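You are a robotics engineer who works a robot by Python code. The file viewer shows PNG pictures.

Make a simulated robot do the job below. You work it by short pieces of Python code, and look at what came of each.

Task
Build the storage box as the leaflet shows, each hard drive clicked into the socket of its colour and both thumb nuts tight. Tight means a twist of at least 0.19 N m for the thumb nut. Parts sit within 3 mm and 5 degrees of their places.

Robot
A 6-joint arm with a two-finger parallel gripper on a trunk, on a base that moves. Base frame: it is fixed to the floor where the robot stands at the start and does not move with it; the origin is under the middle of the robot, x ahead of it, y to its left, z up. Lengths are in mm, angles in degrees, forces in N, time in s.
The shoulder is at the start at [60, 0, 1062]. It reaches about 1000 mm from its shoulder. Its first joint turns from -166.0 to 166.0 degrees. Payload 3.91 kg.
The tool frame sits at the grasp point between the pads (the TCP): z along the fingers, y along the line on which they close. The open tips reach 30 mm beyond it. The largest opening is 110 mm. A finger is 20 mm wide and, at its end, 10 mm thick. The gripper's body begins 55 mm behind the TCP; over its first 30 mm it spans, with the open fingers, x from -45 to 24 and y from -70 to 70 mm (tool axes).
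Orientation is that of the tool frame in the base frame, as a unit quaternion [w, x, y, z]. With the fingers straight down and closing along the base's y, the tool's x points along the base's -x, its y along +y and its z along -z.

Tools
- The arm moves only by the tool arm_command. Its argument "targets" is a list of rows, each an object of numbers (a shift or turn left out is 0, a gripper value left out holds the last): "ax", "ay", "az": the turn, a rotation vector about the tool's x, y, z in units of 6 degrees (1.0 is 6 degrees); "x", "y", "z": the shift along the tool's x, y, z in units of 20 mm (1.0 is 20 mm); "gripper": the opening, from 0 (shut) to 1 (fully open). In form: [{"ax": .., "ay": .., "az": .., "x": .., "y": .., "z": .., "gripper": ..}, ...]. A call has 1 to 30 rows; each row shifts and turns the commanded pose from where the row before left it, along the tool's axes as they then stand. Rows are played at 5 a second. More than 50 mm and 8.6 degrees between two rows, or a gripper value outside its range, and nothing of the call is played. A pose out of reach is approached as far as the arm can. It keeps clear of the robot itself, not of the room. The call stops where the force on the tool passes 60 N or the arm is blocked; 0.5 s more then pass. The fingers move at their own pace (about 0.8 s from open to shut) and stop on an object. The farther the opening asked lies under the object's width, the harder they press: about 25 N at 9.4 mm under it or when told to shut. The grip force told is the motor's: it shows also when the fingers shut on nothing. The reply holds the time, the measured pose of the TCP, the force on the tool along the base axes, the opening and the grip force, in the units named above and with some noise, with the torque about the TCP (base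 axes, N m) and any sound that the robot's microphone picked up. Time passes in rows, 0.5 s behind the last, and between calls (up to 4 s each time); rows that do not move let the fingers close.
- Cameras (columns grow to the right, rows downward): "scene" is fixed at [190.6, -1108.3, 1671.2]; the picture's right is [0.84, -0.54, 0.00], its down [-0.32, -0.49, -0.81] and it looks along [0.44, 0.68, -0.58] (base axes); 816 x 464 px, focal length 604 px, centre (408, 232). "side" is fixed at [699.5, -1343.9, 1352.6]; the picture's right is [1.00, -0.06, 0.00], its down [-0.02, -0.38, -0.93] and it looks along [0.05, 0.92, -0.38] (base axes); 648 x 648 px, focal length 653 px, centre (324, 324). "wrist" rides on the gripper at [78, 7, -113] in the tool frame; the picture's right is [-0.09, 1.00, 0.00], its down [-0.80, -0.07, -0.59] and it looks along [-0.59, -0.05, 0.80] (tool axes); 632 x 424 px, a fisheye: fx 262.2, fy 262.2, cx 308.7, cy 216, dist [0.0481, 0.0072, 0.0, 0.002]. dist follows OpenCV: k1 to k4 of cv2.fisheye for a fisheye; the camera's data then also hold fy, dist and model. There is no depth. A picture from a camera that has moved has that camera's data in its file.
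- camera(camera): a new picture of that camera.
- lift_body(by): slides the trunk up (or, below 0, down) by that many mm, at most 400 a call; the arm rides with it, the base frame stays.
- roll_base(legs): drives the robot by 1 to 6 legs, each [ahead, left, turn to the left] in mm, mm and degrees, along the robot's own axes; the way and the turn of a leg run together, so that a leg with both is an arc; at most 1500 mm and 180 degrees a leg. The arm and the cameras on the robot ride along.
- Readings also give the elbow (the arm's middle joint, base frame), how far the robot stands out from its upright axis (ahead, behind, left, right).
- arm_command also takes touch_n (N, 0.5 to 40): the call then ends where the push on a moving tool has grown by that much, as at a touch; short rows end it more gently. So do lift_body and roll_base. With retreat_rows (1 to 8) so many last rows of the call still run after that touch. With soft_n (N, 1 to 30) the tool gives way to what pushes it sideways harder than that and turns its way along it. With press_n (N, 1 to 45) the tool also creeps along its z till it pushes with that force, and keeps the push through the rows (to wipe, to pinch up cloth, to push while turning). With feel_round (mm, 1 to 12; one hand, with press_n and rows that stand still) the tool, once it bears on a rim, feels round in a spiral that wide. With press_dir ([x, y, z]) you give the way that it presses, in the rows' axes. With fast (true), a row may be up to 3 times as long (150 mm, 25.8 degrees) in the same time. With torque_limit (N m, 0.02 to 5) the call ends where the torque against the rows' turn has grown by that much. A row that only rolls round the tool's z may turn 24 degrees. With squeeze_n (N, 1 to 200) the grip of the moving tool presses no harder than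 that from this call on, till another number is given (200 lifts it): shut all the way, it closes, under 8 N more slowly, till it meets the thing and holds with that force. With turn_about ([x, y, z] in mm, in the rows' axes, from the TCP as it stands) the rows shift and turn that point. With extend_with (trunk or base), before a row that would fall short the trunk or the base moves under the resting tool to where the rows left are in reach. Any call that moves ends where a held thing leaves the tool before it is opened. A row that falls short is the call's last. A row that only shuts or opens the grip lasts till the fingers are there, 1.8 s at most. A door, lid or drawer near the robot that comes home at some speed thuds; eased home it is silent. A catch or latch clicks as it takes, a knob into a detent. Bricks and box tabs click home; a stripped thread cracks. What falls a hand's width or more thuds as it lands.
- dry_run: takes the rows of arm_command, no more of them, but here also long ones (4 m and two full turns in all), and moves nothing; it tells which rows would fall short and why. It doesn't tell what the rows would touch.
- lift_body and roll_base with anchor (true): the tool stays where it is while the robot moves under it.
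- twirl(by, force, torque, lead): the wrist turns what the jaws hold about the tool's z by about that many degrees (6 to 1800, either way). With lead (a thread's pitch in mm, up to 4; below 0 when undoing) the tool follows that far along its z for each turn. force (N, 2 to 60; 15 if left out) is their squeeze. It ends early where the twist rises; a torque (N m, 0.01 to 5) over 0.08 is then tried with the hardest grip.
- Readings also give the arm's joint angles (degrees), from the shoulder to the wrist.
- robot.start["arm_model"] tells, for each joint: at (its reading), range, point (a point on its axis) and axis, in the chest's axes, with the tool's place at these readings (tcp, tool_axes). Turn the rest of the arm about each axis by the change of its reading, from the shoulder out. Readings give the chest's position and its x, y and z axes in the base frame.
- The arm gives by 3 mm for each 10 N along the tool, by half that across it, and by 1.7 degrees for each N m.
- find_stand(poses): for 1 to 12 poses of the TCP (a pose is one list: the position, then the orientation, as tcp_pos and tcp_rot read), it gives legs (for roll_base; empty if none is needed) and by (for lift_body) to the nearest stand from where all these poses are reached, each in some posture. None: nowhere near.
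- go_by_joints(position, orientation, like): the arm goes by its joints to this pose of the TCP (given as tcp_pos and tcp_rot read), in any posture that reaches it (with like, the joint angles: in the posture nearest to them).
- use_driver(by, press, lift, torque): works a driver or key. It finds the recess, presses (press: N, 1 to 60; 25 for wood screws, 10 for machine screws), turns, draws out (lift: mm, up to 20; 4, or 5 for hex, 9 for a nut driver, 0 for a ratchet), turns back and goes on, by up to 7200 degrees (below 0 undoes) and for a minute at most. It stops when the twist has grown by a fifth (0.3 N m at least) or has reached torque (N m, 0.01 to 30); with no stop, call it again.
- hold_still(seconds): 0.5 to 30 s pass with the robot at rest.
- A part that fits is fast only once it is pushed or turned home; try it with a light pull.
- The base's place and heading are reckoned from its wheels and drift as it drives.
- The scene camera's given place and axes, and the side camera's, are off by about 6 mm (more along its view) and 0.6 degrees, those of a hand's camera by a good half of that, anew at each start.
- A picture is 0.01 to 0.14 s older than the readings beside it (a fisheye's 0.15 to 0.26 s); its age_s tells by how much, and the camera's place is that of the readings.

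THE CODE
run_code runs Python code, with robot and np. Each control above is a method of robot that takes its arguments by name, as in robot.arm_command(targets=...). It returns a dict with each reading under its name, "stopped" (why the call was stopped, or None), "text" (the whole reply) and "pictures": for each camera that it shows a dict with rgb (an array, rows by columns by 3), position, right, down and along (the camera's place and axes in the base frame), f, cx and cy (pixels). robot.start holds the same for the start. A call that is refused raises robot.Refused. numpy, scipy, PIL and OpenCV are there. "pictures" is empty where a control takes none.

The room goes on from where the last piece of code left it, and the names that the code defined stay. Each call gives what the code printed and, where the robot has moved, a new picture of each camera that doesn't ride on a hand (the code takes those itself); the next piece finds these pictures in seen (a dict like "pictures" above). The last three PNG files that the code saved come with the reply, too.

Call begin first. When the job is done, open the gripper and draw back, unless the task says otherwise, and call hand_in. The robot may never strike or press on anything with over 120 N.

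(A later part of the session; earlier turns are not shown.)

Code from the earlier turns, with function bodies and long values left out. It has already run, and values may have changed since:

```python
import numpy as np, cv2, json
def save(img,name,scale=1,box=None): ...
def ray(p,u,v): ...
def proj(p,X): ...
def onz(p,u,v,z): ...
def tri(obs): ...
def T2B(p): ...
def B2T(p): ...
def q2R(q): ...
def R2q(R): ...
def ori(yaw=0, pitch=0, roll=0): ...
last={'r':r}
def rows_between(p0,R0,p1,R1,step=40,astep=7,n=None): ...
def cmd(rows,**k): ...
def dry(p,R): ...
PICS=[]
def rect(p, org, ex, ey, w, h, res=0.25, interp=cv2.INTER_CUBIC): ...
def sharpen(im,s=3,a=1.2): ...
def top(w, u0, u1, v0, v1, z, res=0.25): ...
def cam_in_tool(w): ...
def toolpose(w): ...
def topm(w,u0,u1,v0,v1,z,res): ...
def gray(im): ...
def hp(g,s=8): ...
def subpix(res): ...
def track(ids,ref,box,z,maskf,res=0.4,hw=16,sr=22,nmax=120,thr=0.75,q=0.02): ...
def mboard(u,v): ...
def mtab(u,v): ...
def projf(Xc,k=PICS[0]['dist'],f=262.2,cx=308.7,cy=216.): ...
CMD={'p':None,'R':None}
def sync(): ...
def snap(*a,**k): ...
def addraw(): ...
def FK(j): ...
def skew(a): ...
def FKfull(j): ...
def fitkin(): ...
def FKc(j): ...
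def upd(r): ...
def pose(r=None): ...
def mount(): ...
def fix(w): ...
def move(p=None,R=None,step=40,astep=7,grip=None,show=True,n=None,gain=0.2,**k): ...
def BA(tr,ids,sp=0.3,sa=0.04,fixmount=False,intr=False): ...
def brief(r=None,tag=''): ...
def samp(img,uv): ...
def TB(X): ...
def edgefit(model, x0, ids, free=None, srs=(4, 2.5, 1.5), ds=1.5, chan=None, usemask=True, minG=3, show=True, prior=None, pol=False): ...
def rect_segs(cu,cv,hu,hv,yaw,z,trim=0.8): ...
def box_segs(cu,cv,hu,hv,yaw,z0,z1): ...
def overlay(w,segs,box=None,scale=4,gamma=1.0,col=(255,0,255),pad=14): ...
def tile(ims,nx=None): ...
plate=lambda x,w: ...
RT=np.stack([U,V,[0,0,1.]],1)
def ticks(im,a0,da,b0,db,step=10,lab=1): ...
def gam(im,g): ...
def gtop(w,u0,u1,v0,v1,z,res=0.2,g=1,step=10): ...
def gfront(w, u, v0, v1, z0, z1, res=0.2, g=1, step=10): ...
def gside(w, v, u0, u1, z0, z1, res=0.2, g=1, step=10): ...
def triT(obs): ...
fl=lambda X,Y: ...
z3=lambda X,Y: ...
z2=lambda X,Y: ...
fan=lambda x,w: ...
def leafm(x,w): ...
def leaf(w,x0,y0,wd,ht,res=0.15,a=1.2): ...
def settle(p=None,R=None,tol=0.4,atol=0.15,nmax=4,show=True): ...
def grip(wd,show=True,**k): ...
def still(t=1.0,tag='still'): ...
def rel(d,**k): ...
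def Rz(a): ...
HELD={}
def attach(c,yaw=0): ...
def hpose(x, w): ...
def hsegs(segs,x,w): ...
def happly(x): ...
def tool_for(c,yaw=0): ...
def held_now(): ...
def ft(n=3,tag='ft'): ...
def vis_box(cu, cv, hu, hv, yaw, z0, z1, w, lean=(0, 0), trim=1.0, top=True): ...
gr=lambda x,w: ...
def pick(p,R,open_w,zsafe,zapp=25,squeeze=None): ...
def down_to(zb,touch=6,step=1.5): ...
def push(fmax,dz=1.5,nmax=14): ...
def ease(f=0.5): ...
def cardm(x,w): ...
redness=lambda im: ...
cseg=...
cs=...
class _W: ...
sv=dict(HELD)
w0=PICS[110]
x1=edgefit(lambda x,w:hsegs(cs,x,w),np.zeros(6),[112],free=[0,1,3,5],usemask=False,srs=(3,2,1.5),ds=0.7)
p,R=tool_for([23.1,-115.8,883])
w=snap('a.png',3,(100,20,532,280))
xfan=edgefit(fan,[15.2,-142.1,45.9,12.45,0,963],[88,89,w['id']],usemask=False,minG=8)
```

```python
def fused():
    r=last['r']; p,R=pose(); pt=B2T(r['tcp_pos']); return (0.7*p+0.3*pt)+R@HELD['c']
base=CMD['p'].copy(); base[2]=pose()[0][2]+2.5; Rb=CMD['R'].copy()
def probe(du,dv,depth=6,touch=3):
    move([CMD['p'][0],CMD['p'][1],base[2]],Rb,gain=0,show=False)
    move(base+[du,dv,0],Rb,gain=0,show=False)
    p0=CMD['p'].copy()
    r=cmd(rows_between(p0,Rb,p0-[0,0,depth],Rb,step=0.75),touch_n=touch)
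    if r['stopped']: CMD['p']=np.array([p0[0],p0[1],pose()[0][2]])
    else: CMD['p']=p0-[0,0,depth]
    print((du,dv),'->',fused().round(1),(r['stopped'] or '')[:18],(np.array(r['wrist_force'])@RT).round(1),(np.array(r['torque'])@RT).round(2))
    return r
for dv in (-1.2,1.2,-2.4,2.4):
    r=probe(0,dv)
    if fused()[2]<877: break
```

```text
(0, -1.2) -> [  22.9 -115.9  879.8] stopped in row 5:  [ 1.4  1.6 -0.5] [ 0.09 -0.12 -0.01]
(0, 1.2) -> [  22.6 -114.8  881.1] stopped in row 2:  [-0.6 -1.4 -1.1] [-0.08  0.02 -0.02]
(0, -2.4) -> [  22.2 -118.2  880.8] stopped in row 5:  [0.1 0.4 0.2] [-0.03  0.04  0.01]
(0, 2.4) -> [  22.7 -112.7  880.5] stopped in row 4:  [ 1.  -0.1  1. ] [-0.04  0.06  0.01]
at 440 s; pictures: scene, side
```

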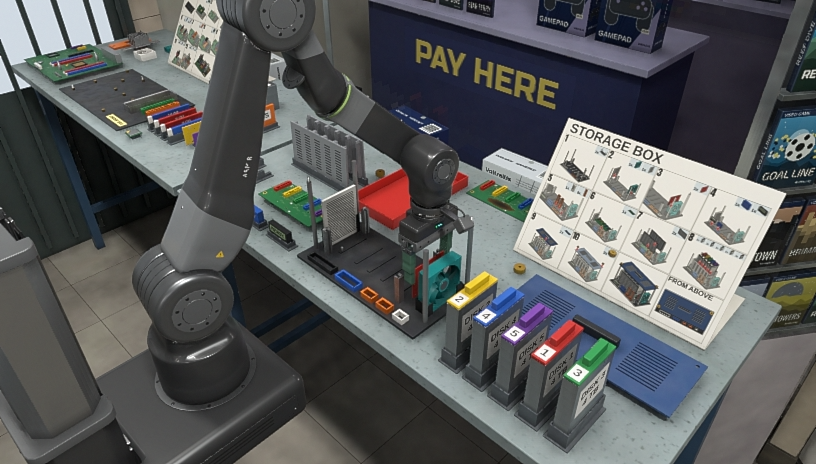

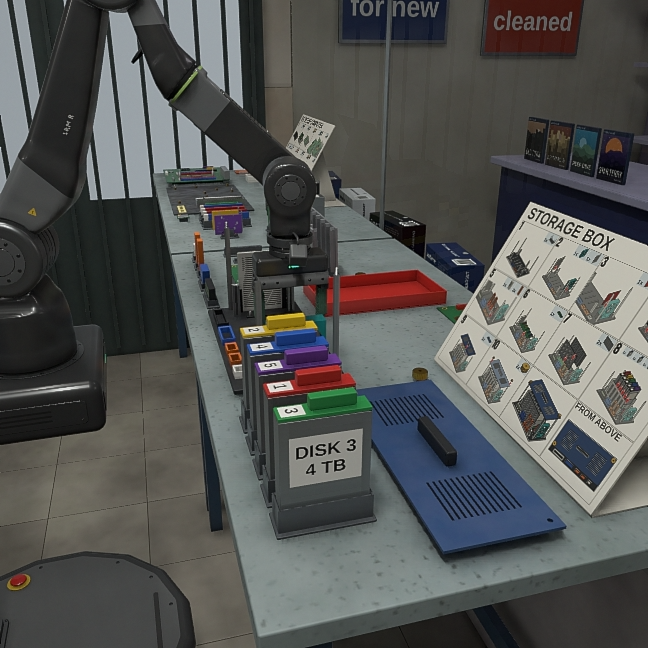

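```python
r=probe(0,-0.1)
r=push(12,1.0,10); ft(1)
```

```text
(0, -0.1) -> [  22.5 -113.9  880.4] stopped in row 4:  [-0.5  2.  -1.4] [0.19 0.02 0.01]
 push t=444 p [  15.6 -113.3  959.2] ypr [90.   1.6 -0. ] F [1.1 4.1 1.5] M [ 0.32 -0.01 -0.01] w 85.2 gf 25.2 
 push t=444 p [  15.7 -113.1  958.4] ypr [90.   1.6 -0. ] F [0.7 4.5 3.2] M [ 0.38 -0.07  0.  ] w 85.3 gf 24.9 
 push t=445 p [  16.1 -113.2  958.4] ypr [90.   1.6 -0.1] F [0.8 4.9 5.4] M [ 0.37 -0.05  0.03] w 85.2 gf 25.4 
 push t=446 p [  16.1 -113.2  958.4] ypr [90.   1.6 -0.1] F [0.4 4.1 6. ] M [ 0.35 -0.09  0.01] w 85.2 gf 24.5 
 push t=446 p [  15.8 -113.4  957.3] ypr [90.1  1.5 -0.1] F [0.9 4.2 7.3] M [ 0.34 -0.01  0.  ] w 85.3 gf 24.7 
 push t=447 p [  15.6 -113.4  956.9] ypr [90.   1.5 -0.2] F [0.2 4.4 8.6] M [ 0.36 -0.01  0.01] w 85.2 gf 24.7 
 push t=448 p [  16.3 -113.5  956.8] ypr [90.   1.3 -0.1] F [-0.5  3.3  8.8] M [ 0.27  0.01 -0.01] w 85.2 gf 24.8 
 push t=448 p [  15.8 -113.7  956.3] ypr [90.   1.4 -0.2] F [ 0.1  4.5 10.4] M [ 0.35 -0.    0.02] w 85.2 gf 24.8 
 push t=449 p [  15.6 -113.4  955.7] ypr [90.1  1.3  0. ] F [-1.4  3.7 11.3] M [0.29 0.05 0.  ] w 85.2 gf 24.9 
 push t=450 p [  16.3 -113.6  954.2] ypr [90.   1.3 -0.1] F [-1.7  2.9  9.7] M [ 0.26  0.1  -0.02] w 85.2 gf 24.8 ['heard: snap']
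ft F [-1.2  3.2  9.4] M [0.29 0.06 0.01] held [  23.5 -115.1  874.8] [ 0.46  0.03 -0.13]
at 450 s; pictures: scene, side
```

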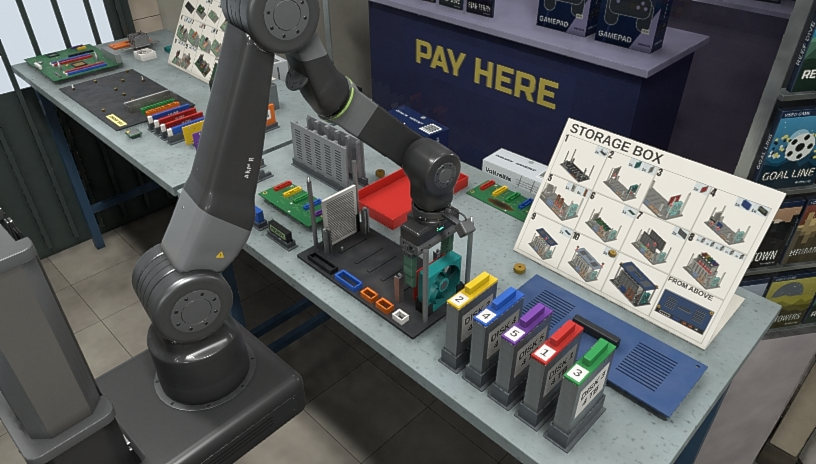

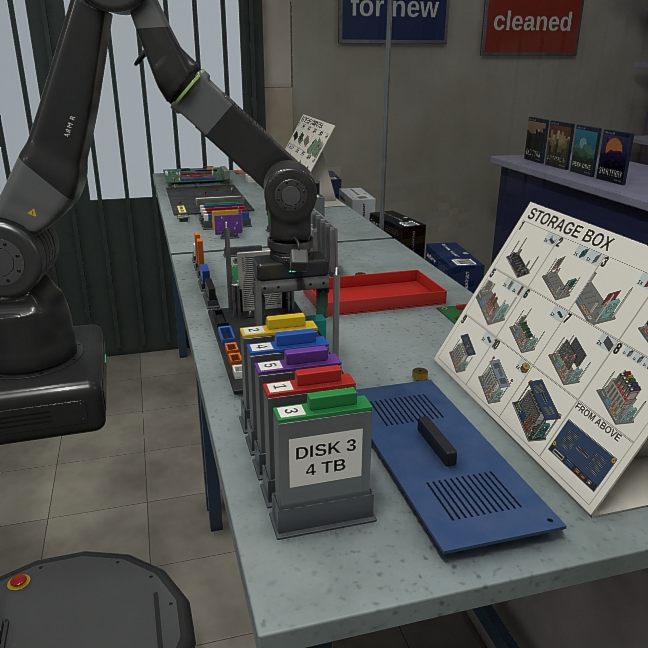

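```python
p0=CMD['p'].copy(); r=cmd(rows_between(p0,CMD['R'],p0+[0,1,0],CMD['R'],n=1)+[{},{}]); CMD['p']=p0+[0,1,0]; brief(r)
r=push(15,1.0,5); ease(); grip(97); sync()
rel([0,0,45],step=10,touch_n=5); 
move([15,-60,1020],ori(90),show=False,grip=110)
move([15,0,1040],ori(0),show=False); move([15,0,1040],ori(-90),show=False)
move([15,-40,1000],ori(-90,20),show=False); wa=snap()
save(gside(wa,-114.7,-45,75,865,975,0.12,0.6),'a.png')
move([15,0,1040],ori(-90),show=False); move([15,0,1040],ori(0),show=False)
```

```text
t=451 p [  16.3 -112.6  953. ] ypr [90.   0.9  0. ] F [-1.5  0.8  9.3] M [ 0.07  0.09 -0.03] w 85.2 gf 24.9 
 push t=452 p [  15.9 -113.1  952.6] ypr [90.   1.  -0.1] F [-0.2  1.6 10.1] M [0.07 0.06 0.  ] w 85.2 gf 24.7 
 push t=452 p [  16.4 -113.4  952.4] ypr [90.1  1.2 -0. ] F [-1.2  2.7 11.1] M [0.2  0.08 0.01] w 85.2 gf 25.1 
 push t=453 p [  16.1 -112.9  952.1] ypr [90.1  1.1 -0. ] F [-0.1  1.9 16.5] M [ 0.09  0.17 -0.01] w 85.2 gf 24.3 
 eased t=454 p [  15.7 -112.1  953.1] ypr [90.1  0.8 -0.1] F [-1.2  0.2  1. ] M [ 0.   -0.08  0.04] w 85.2 gf 24.5 
grip t=455 p [  15.3 -112.8  952.3] ypr [90.   0.9  0. ] F [-0.1  0.1  0.3] M [ 0.02 -0.05 -0.03] w 97.3 gf 0.0 
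 t=458 p [  15.1 -112.7  996.6] ypr [90.   0.9  0. ] F [-0.6 -0.9  0.7] M [0. 0. 0.] w 97.3 gf 0.0 
pic 114 cam T [  22.1   79.5 1081.1]
at 471 s; pictures: scene, side, a.png
```

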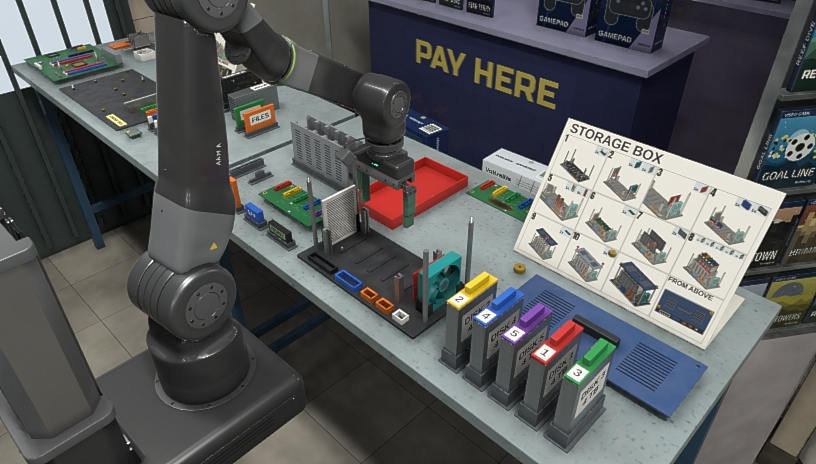

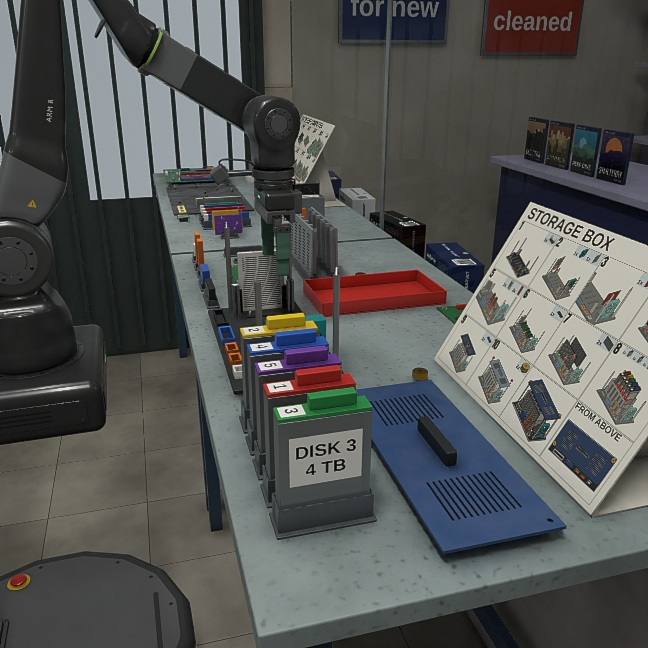

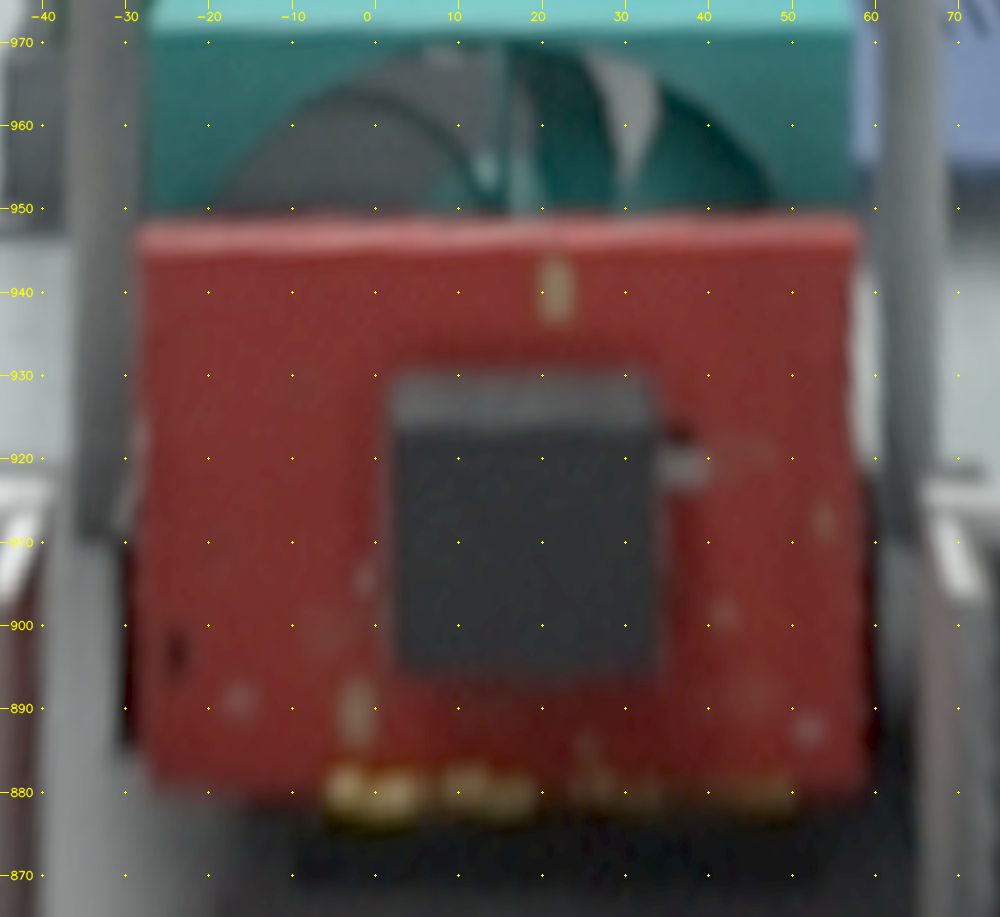

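```python
c6=len(PICS)
for p,y,pt in [([0,-70,1005],0,0),([-30,-70,1005],0,0),([-30,70,1030],0,0),([5,70,1030],0,0),([-90,40,1010],0,10),([-110,90,1040],0,0),([-110,300,1040],0,0),([-115,300,975],0,15),([-115,400,990],0,15),([-115,500,990],0,15),([-10,500,1000],0,0),([-10,440,1000],0,0),([-40,350,990],0,0),([-40,270,1000],0,0)]:
    r=move(p,ori(y,pt),show=False)
    if r['stopped']: break
    if p[2]!=1040: snap()
save(tile([gtop(c6,-92,-58,-155,10,883,0.12,0.8,5),gtop(c6+3,-92,-58,-10,155,883,0.12,0.6,5)],1),'a.png')
save(tile([gfront(c6+5,-83,230,400,855,950,0.13,0.8),gfront(c6+7,-83,400,570,855,950,0.13,0.8)],1),'b.png')
```

```text
pic 115 cam T [ -84.8  -61.8 1120.5]
pic 116 cam T [-114.1  -62.3 1122.3]
pic 117 cam T [-117.1   76.9 1147.6]
pic 118 cam T [ -80.9   76.8 1146.7]
pic 119 cam T [-192.8   47.6 1111.5]
pic 120 cam T [-227.   307.8 1065.1]
pic 121 cam T [-226.   408.  1080.4]
pic 122 cam T [-227.5  508.1 1079.2]
pic 123 cam T [ -93.1  506.9 1114.8]
pic 124 cam T [ -94.9  447.1 1115.6]
pic 125 cam T [-124.9  356.4 1108.8]
pic 126 cam T [-124.4  278.1 1116.2]
at 494 s; pictures: scene, side, a.png, b.png
```

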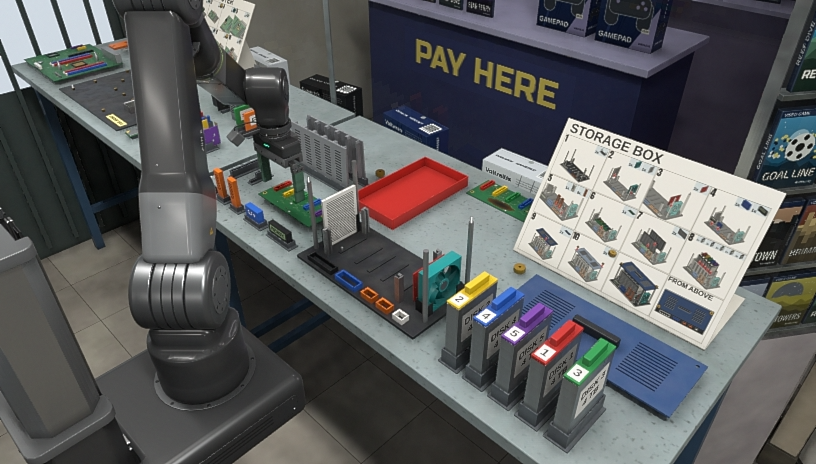

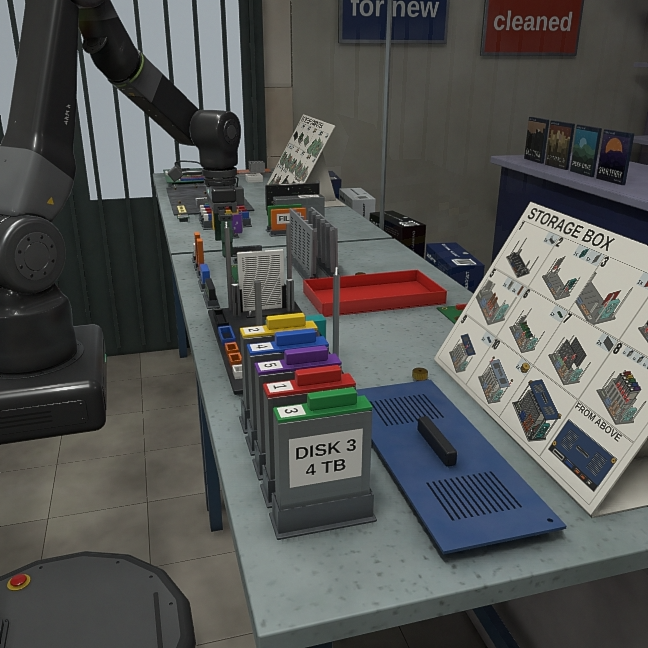

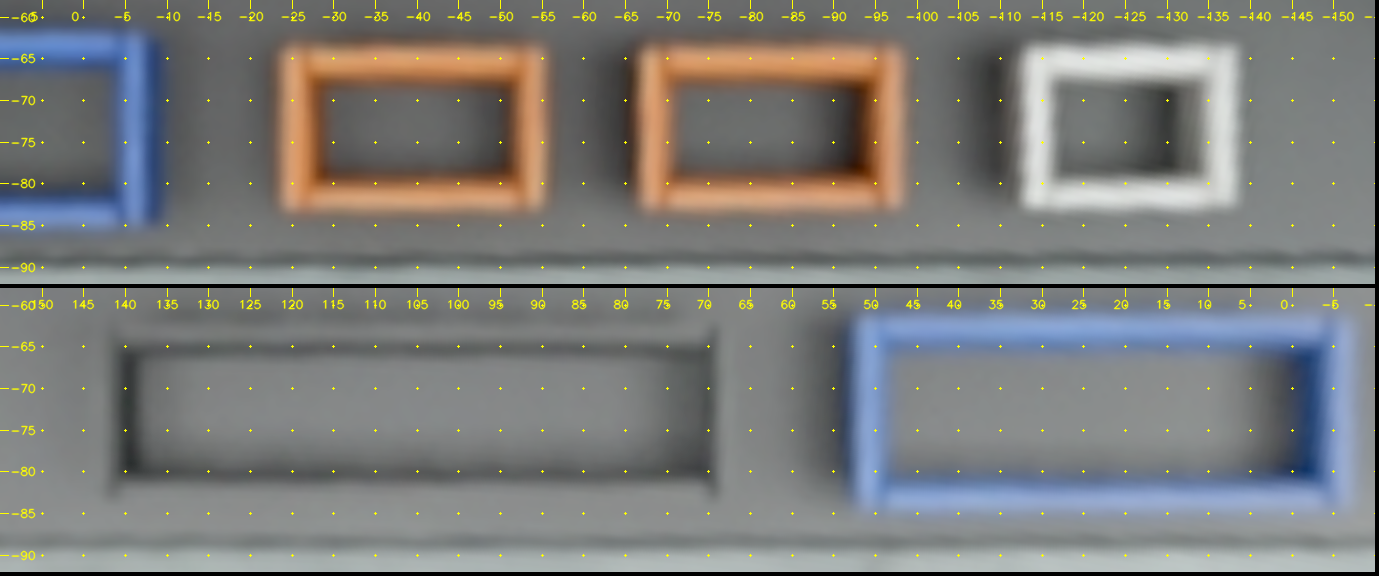

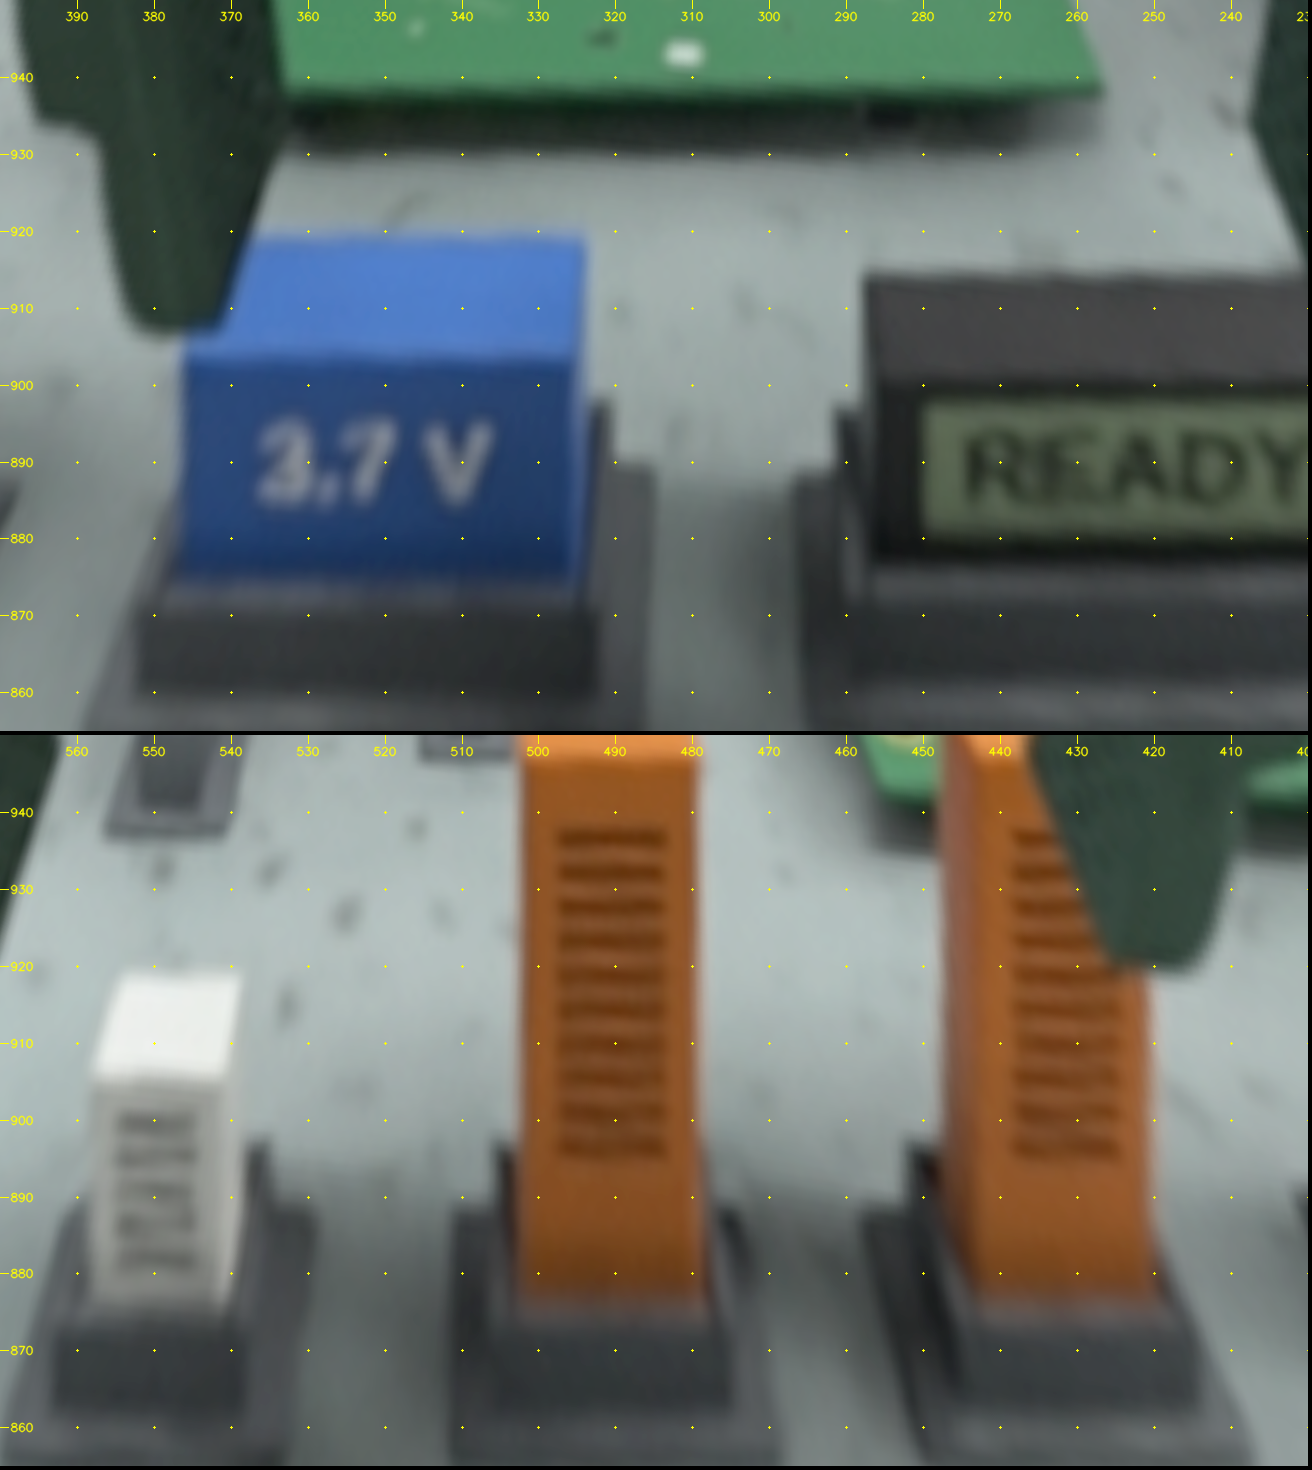

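```python
def near(u,v,rad=150,lo=0):
    return [w['id'] for w in PICS if w['id']>=lo and w['gw']>100 and np.hypot(*(B2T(w['position'])[:2]-[u,v]))<rad]
MOD={}
for n,x0 in dict(disp=[-75,252,7,35,0,900],blue=[-75,350,8,26,0,903],or1=[-75.5,431,6,12,0,947],or2=[-75.5,490.5,6,12,0,947],white=[-76,549,6,9,0,906]).items():
    ii=near(x0[0],x0[1],175,90); print(n,ii)
    MOD[n]=edgefit(lambda x,w:rect_segs(*x,trim=1.2),x0,ii,srs=(4,3,2,1.5),ds=0.8,minG=6)
SOC={}
for n,x0 in dict(blue=[-73.3,22.5,11.8,29.8,0,883],or1=[-73.3,-39.5,10,16,0,883],or2=[-73.3,-82.5,10,16,0,883],white=[-73.3,-125.5,10,13,0,883]).items():
    ii=[i for i in near(x0[0],x0[1],130,60)]; print(n,ii)
    SOC[n]=edgefit(lambda x,w:rect_segs(*x,trim=1.5),x0,ii,free=[0,1,2,3,5],srs=(2,1.5),ds=0.8,minG=10)
save(tile([overlay(PICS[i],rect_segs(*MOD[n],trim=0),scale=4) for n,ii in dict(disp=(126,120),blue=(125,121),or1=(124,121),or2=(123,122),white=(123,122)).items() for i in ii],4),'a.png')
save(tile([gtop(i,-92,-58,55,155,883,0.1,0.6,5) for i in (68,117,118,70)],1),'b.png')
```

```text
disp [92, 93, 95, 96, 102, 103, 120, 125, 126]
fit [-74.84 251.14   6.51  35.26   0.   899.14] n 885 med 0.17
blue [92, 93, 94, 95, 96, 102, 103, 104, 110, 120, 121, 123, 124, 125, 126]
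fit [-74.96 350.46   7.78  25.65  -0.01 902.79] n 1682 med 0.26
or1 [90, 91, 92, 93, 94, 95, 96, 102, 103, 104, 105, 106, 107, 110, 121, 122, 123, 124, 125, 126]
fit [-74.97 430.12   5.84  11.81  -0.25 944.71] n 1139 med 0.26
or2 [90, 91, 92, 93, 94, 95, 103, 104, 105, 106, 107, 110, 121, 122, 123, 124, 125]
fit [-74.9  489.97   5.81  11.78  -0.15 944.84] n 894 med 0.37
white [90, 91, 93, 94, 95, 104, 105, 106, 107, 108, 109, 110, 122, 123, 124]
fit [-74.93 549.77   5.99   8.86   0.13 902.99] n 630 med 0.25
blue [60, 61, 62, 63, 64, 65, 66, 67, 68, 71, 72, 89, 114, 115, 116, 117, 118, 119]
fit [-72.96  22.07  11.65  29.65   0.   883.97] n 2220 med 0.34
or1 [60, 61, 62, 63, 64, 65, 66, 68, 72, 115, 116, 117, 118]
fit [-73.02 -39.91   9.63  15.8    0.   883.11] n 884 med 0.26
or2 [62, 63, 64, 65, 66, 69, 72, 115, 116]
fit [-72.87 -82.82   9.68  15.73   0.   883.84] n 639 med 0.29
white [65, 66, 69, 72, 115, 116]
fit [ -72.8  -125.77    9.72   12.72    0.    883.17] n 389 med 0.22
at 494 s; pictures: a.png, b.png
```

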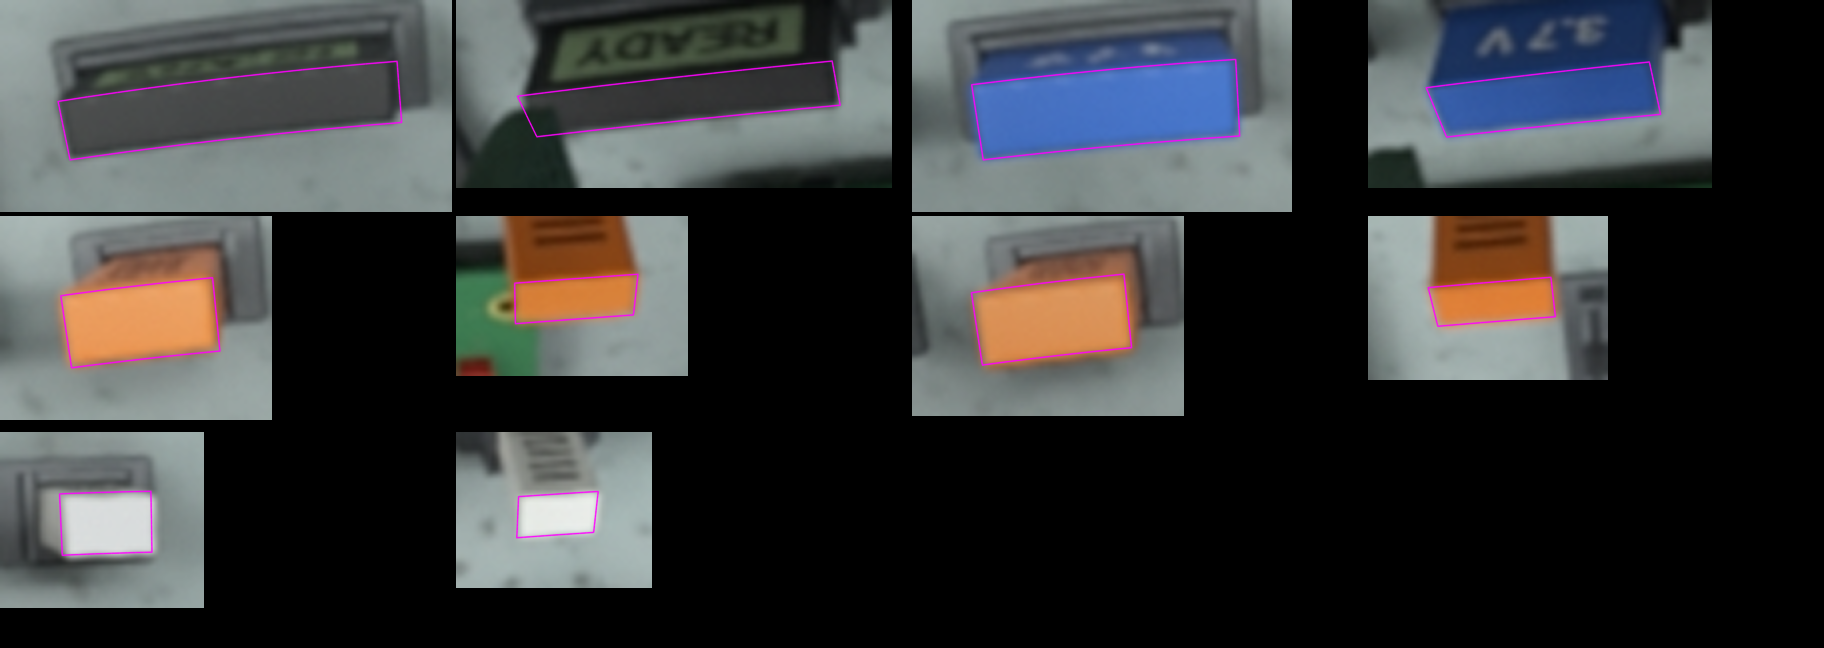

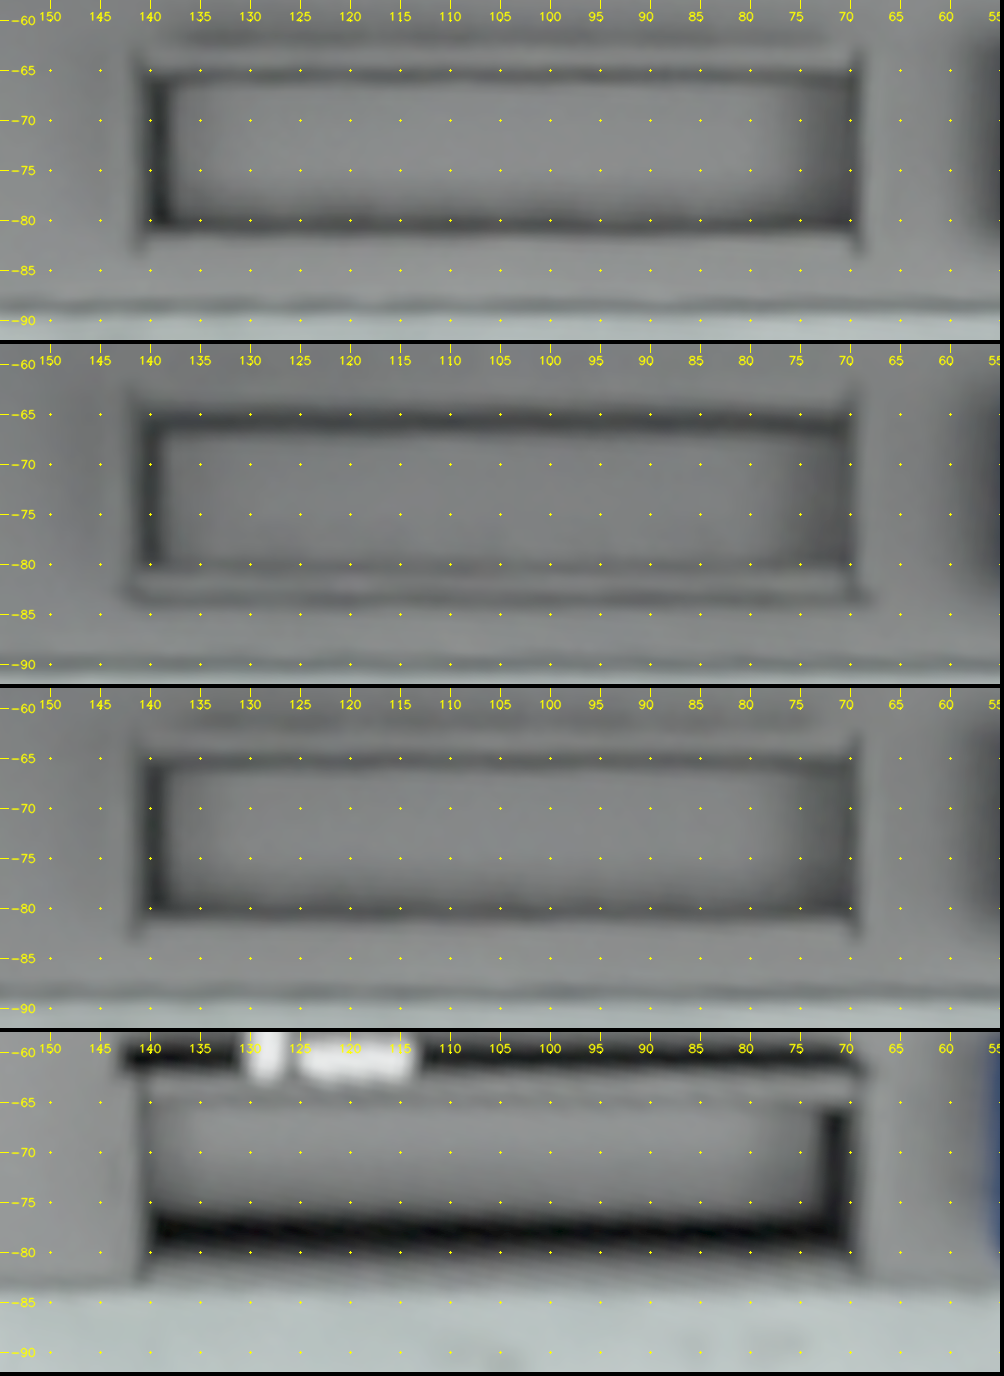

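```python
move([-130,270,1160],ori(0),show=False); move([-60,0,1170],ori(0),show=False); move([-130,-500,1170],ori(-16),grip=30)
sa=robot.camera(camera='side')['pictures']['side']; pa=pose()
move([-130,-500,1170],ori(74))
sb=robot.camera(camera='side')['pictures']['side']; pb=pose()
def toolview(c,P,ax,res=0.25):
    p,R=P; ex=R[:,ax]
    # centre on the fingertips as seen
    return ticks(gam(rect(c,p-130*ex-230*R[:,2],ex,R[:,2],260,280,res),0.6),-130,res,-230,res,20)
save(toolview(sa,pa,0),'a.png'); save(toolview(sb,pb,1),'b.png')
```

```text
t=502 p [-129.8 -500.2 1168.3] ypr [-15.9   0.2  -0. ] F [-0.3  0.2  0.6] M [0.   0.02 0.03] w 29.8 gf 0.0 
 t=505 p [-128.4 -499.5 1171.6] ypr [74.  -0.  -0.4] F [-0.1 -1.3 -0.6] M [-0.02  0.01  0.01] w 29.8 gf 0.0
at 505 s; pictures: scene, side, a.png, b.png
```

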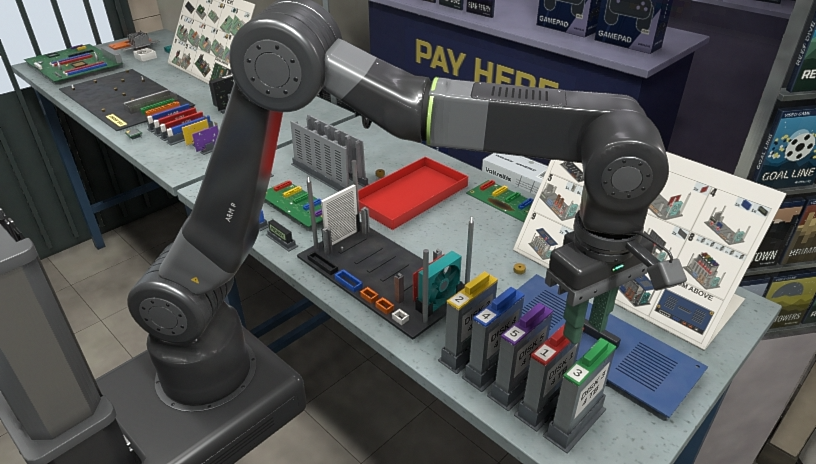

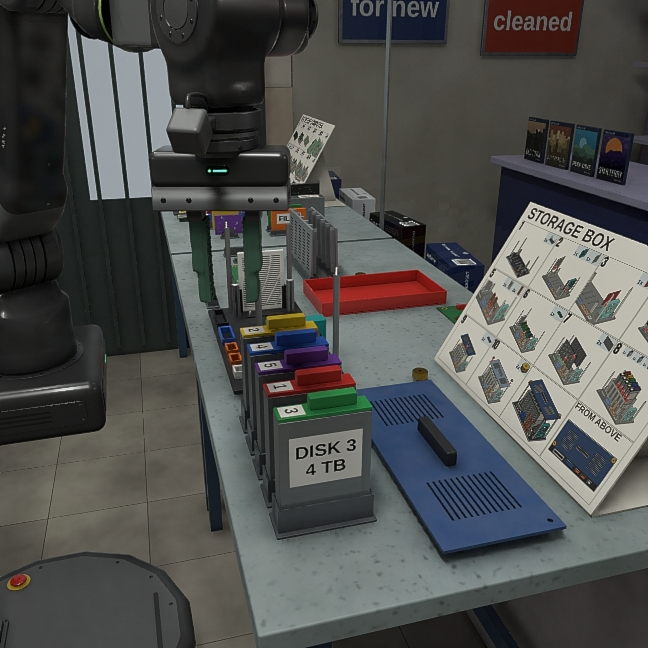

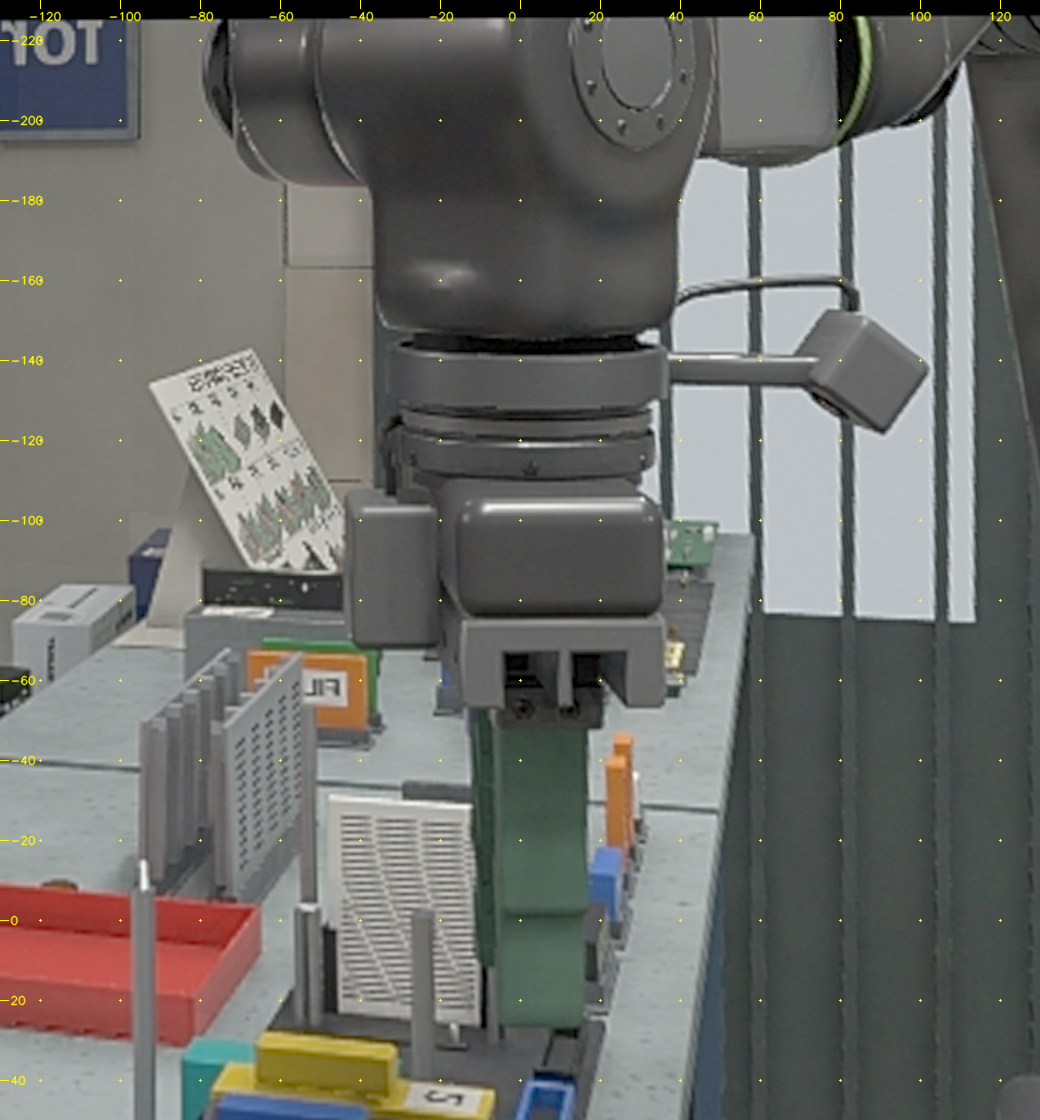

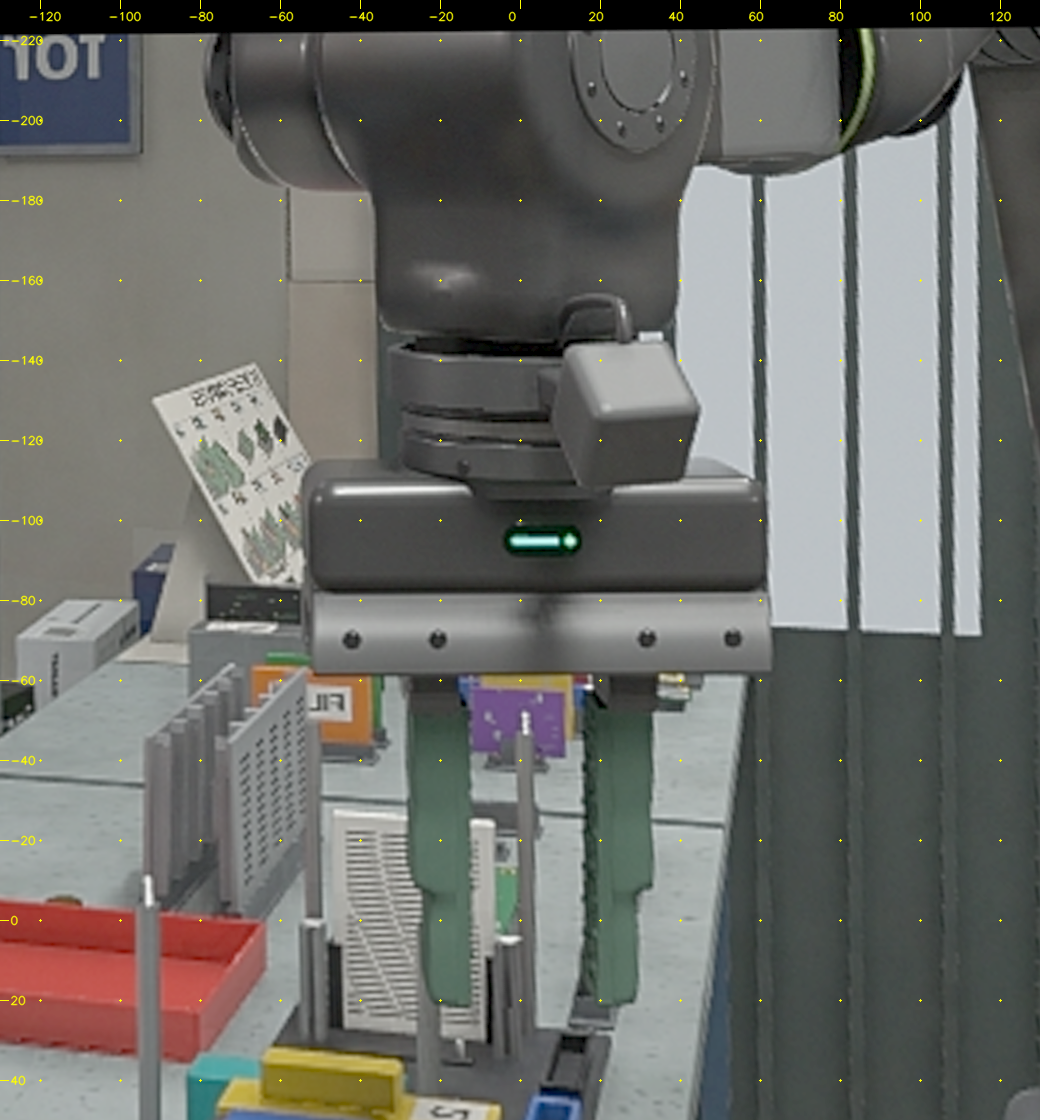

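```python
def heard(r): return [l for l in r['text'].split('\n') if l.startswith('heard')]
def mod_pick(n,R,ov=18,dv=0,zsafe=1010,ow=None):
    m=MOD[n]; ow=ow or 2*m[2]+20
    p=np.array([-74.95,m[1]+dv,m[5]-ov])-30*R[:,2]
    ok=pick(p,R,ow,zsafe)
    if not ok: return False
    attach([-74.95,m[1],862.7],0); HELD['dim']=(m[2],m[3],m[5]-862.7); HELD['F0']=np.zeros(3)
    r=rel([0,0,20],step=2.5,touch_n=10,show=False)
    if r['stopped']: return False
    rel([0,0,25],show=False); w=snap(); return w
def mod_fit(w):
    a,b,H=HELD['dim']; d=HELD['R'].T@(mount()[0]-HELD['c']); sb=np.sign(d[1])
    sg=[([-a+1,sb*b,0],[a-1,sb*b,0]),([-a+1,sb*b,H],[a-1,sb*b,H]),([-a,sb*b,1],[-a,sb*b,H*0.45]),([a,sb*b,1],[a,sb*b,H*0.45])]
    return edgefit(lambda x,w:hsegs(sg,x,w),np.zeros(6),[w['id']],free=[0,1],usemask=False,srs=(2,1.5),ds=0.5)
def hbox(w,x=np.zeros(6)):
    a,b,H=HELD['dim']; return hsegs(box_segs(0,0,a,b,0,0,H),x,w)
move([-130,-300,1170],ori(0),show=False); move([-80,0,1150],ori(-45),show=False); move([-75,251,1130],ori(-90),show=False)
w=mod_pick('disp',ori(-90),zsafe=1010)
if w:
    xh=mod_fit(w)
    save(tile([overlay(q,hbox(q),(260,120,360,250),5,0.6) for q in (PICS[-3],w)]),'a.png')
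```

```text
settled 1 t=518 p [-75.8 251.2 911.9] ypr [-90.4   0.1  -0. ] F [ 0.9 -1.3  0.5] M [-0.03  0.03  0.01] w 32.9 gf 0.0 
grip t=520 p [-75.3 252.4 911.6] ypr [-90.3   0.1   0.1] F [0.2 0.1 0.2] M [ 0.   -0.03  0.  ] w 12.9 gf 24.9 
still t=520 p [-75.8 252.2 911.5] ypr [-90.4   0.1  -0. ] F [ 0.1 -0.1 -0. ] M [-0.03  0.02  0.02] w 12.9 gf 24.8 
pic 128 cam T [ -67.8  337.5 1028.5]
pic 129 cam T [ -66.8  336.5 1072.9]
fit [-0.82 -1.71  0.    0.    0.    0.  ] n 93 med 0.11
at 524 s; pictures: scene, side, a.png
```

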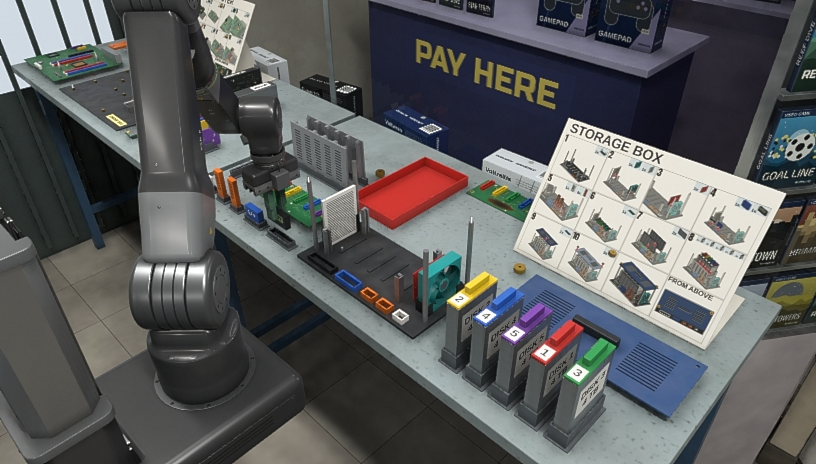

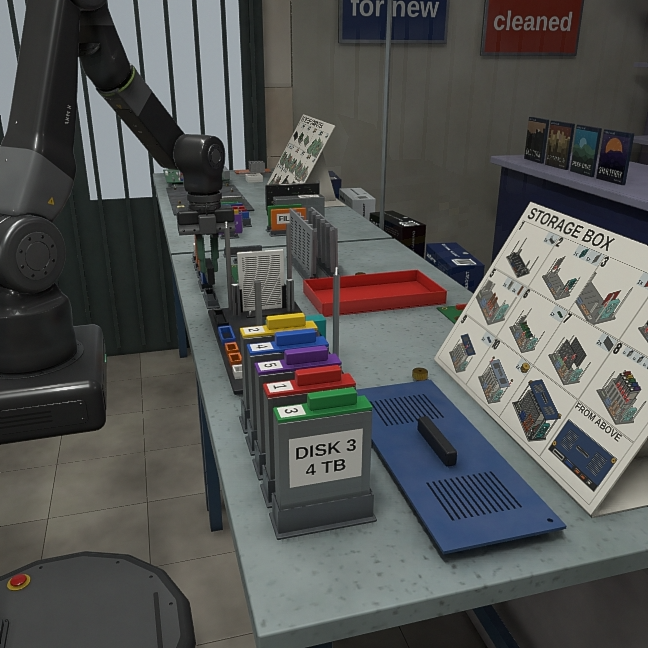

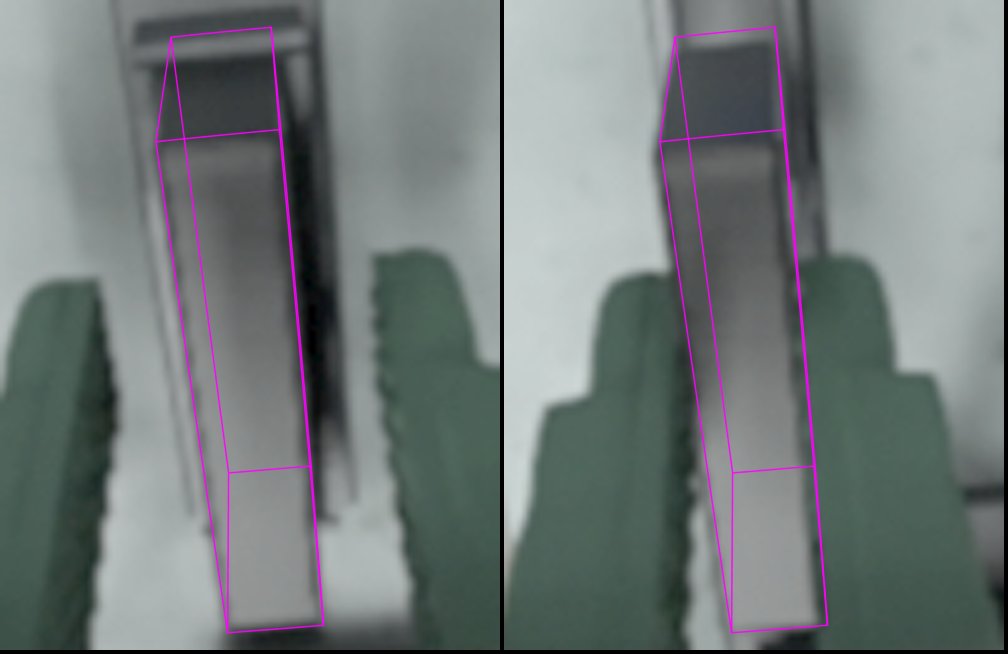

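```python
happly([-0.75,-1.2,0,0,0,0]); HELD['dim']=(6.6,34.75,36.4)
def hover(c,zsafe,zrim,via=None,yaw=0):
    p,R=tool_for([c[0],c[1],zrim+3.5],yaw)
    if CMD['p'][2]<zsafe-1: move([CMD['p'][0],CMD['p'][1],zsafe],show=False)
    for q in (via or []): move([q[0],q[1],zsafe],show=False)
    move([p[0],p[1],zsafe],R,show=False)
    r=move(p+[0,0,12],R,step=10,touch_n=4,show=False)
    if r['stopped']: return None
    r=move(p,R,step=4,touch_n=3,show=False)
    if r['stopped']: return None
    settle(p,R,nmax=3); w=snap(); print('held',held_now()); return w
w=hover([-73,105.1],1080,883.5)
if w: save(tile([overlay(w,hbox(w)[:4]+rect_segs(-73,105.1,10.5,38.7,0,883.5,0),(260,100,360,250),7,0.6),gtop(w,-95,-50,55,155,884,0.12,0.5,5)]),'a.png')
```

```text
settled 2 t=536 p [-72.7 107.6 936.2] ypr [-90.4   0.1  -0. ] F [ 1.2  0.4 -1.3] M [ 0.03 -0.01  0.01] w 12.8 gf 25.0 
pic 130 cam T [ -64.7  192.9 1053.2]
held (array([-72.64, 105.24, 887.41]), array([-0.03, -0.01, -0.01]))
at 537 s; pictures: scene, side, a.png
```

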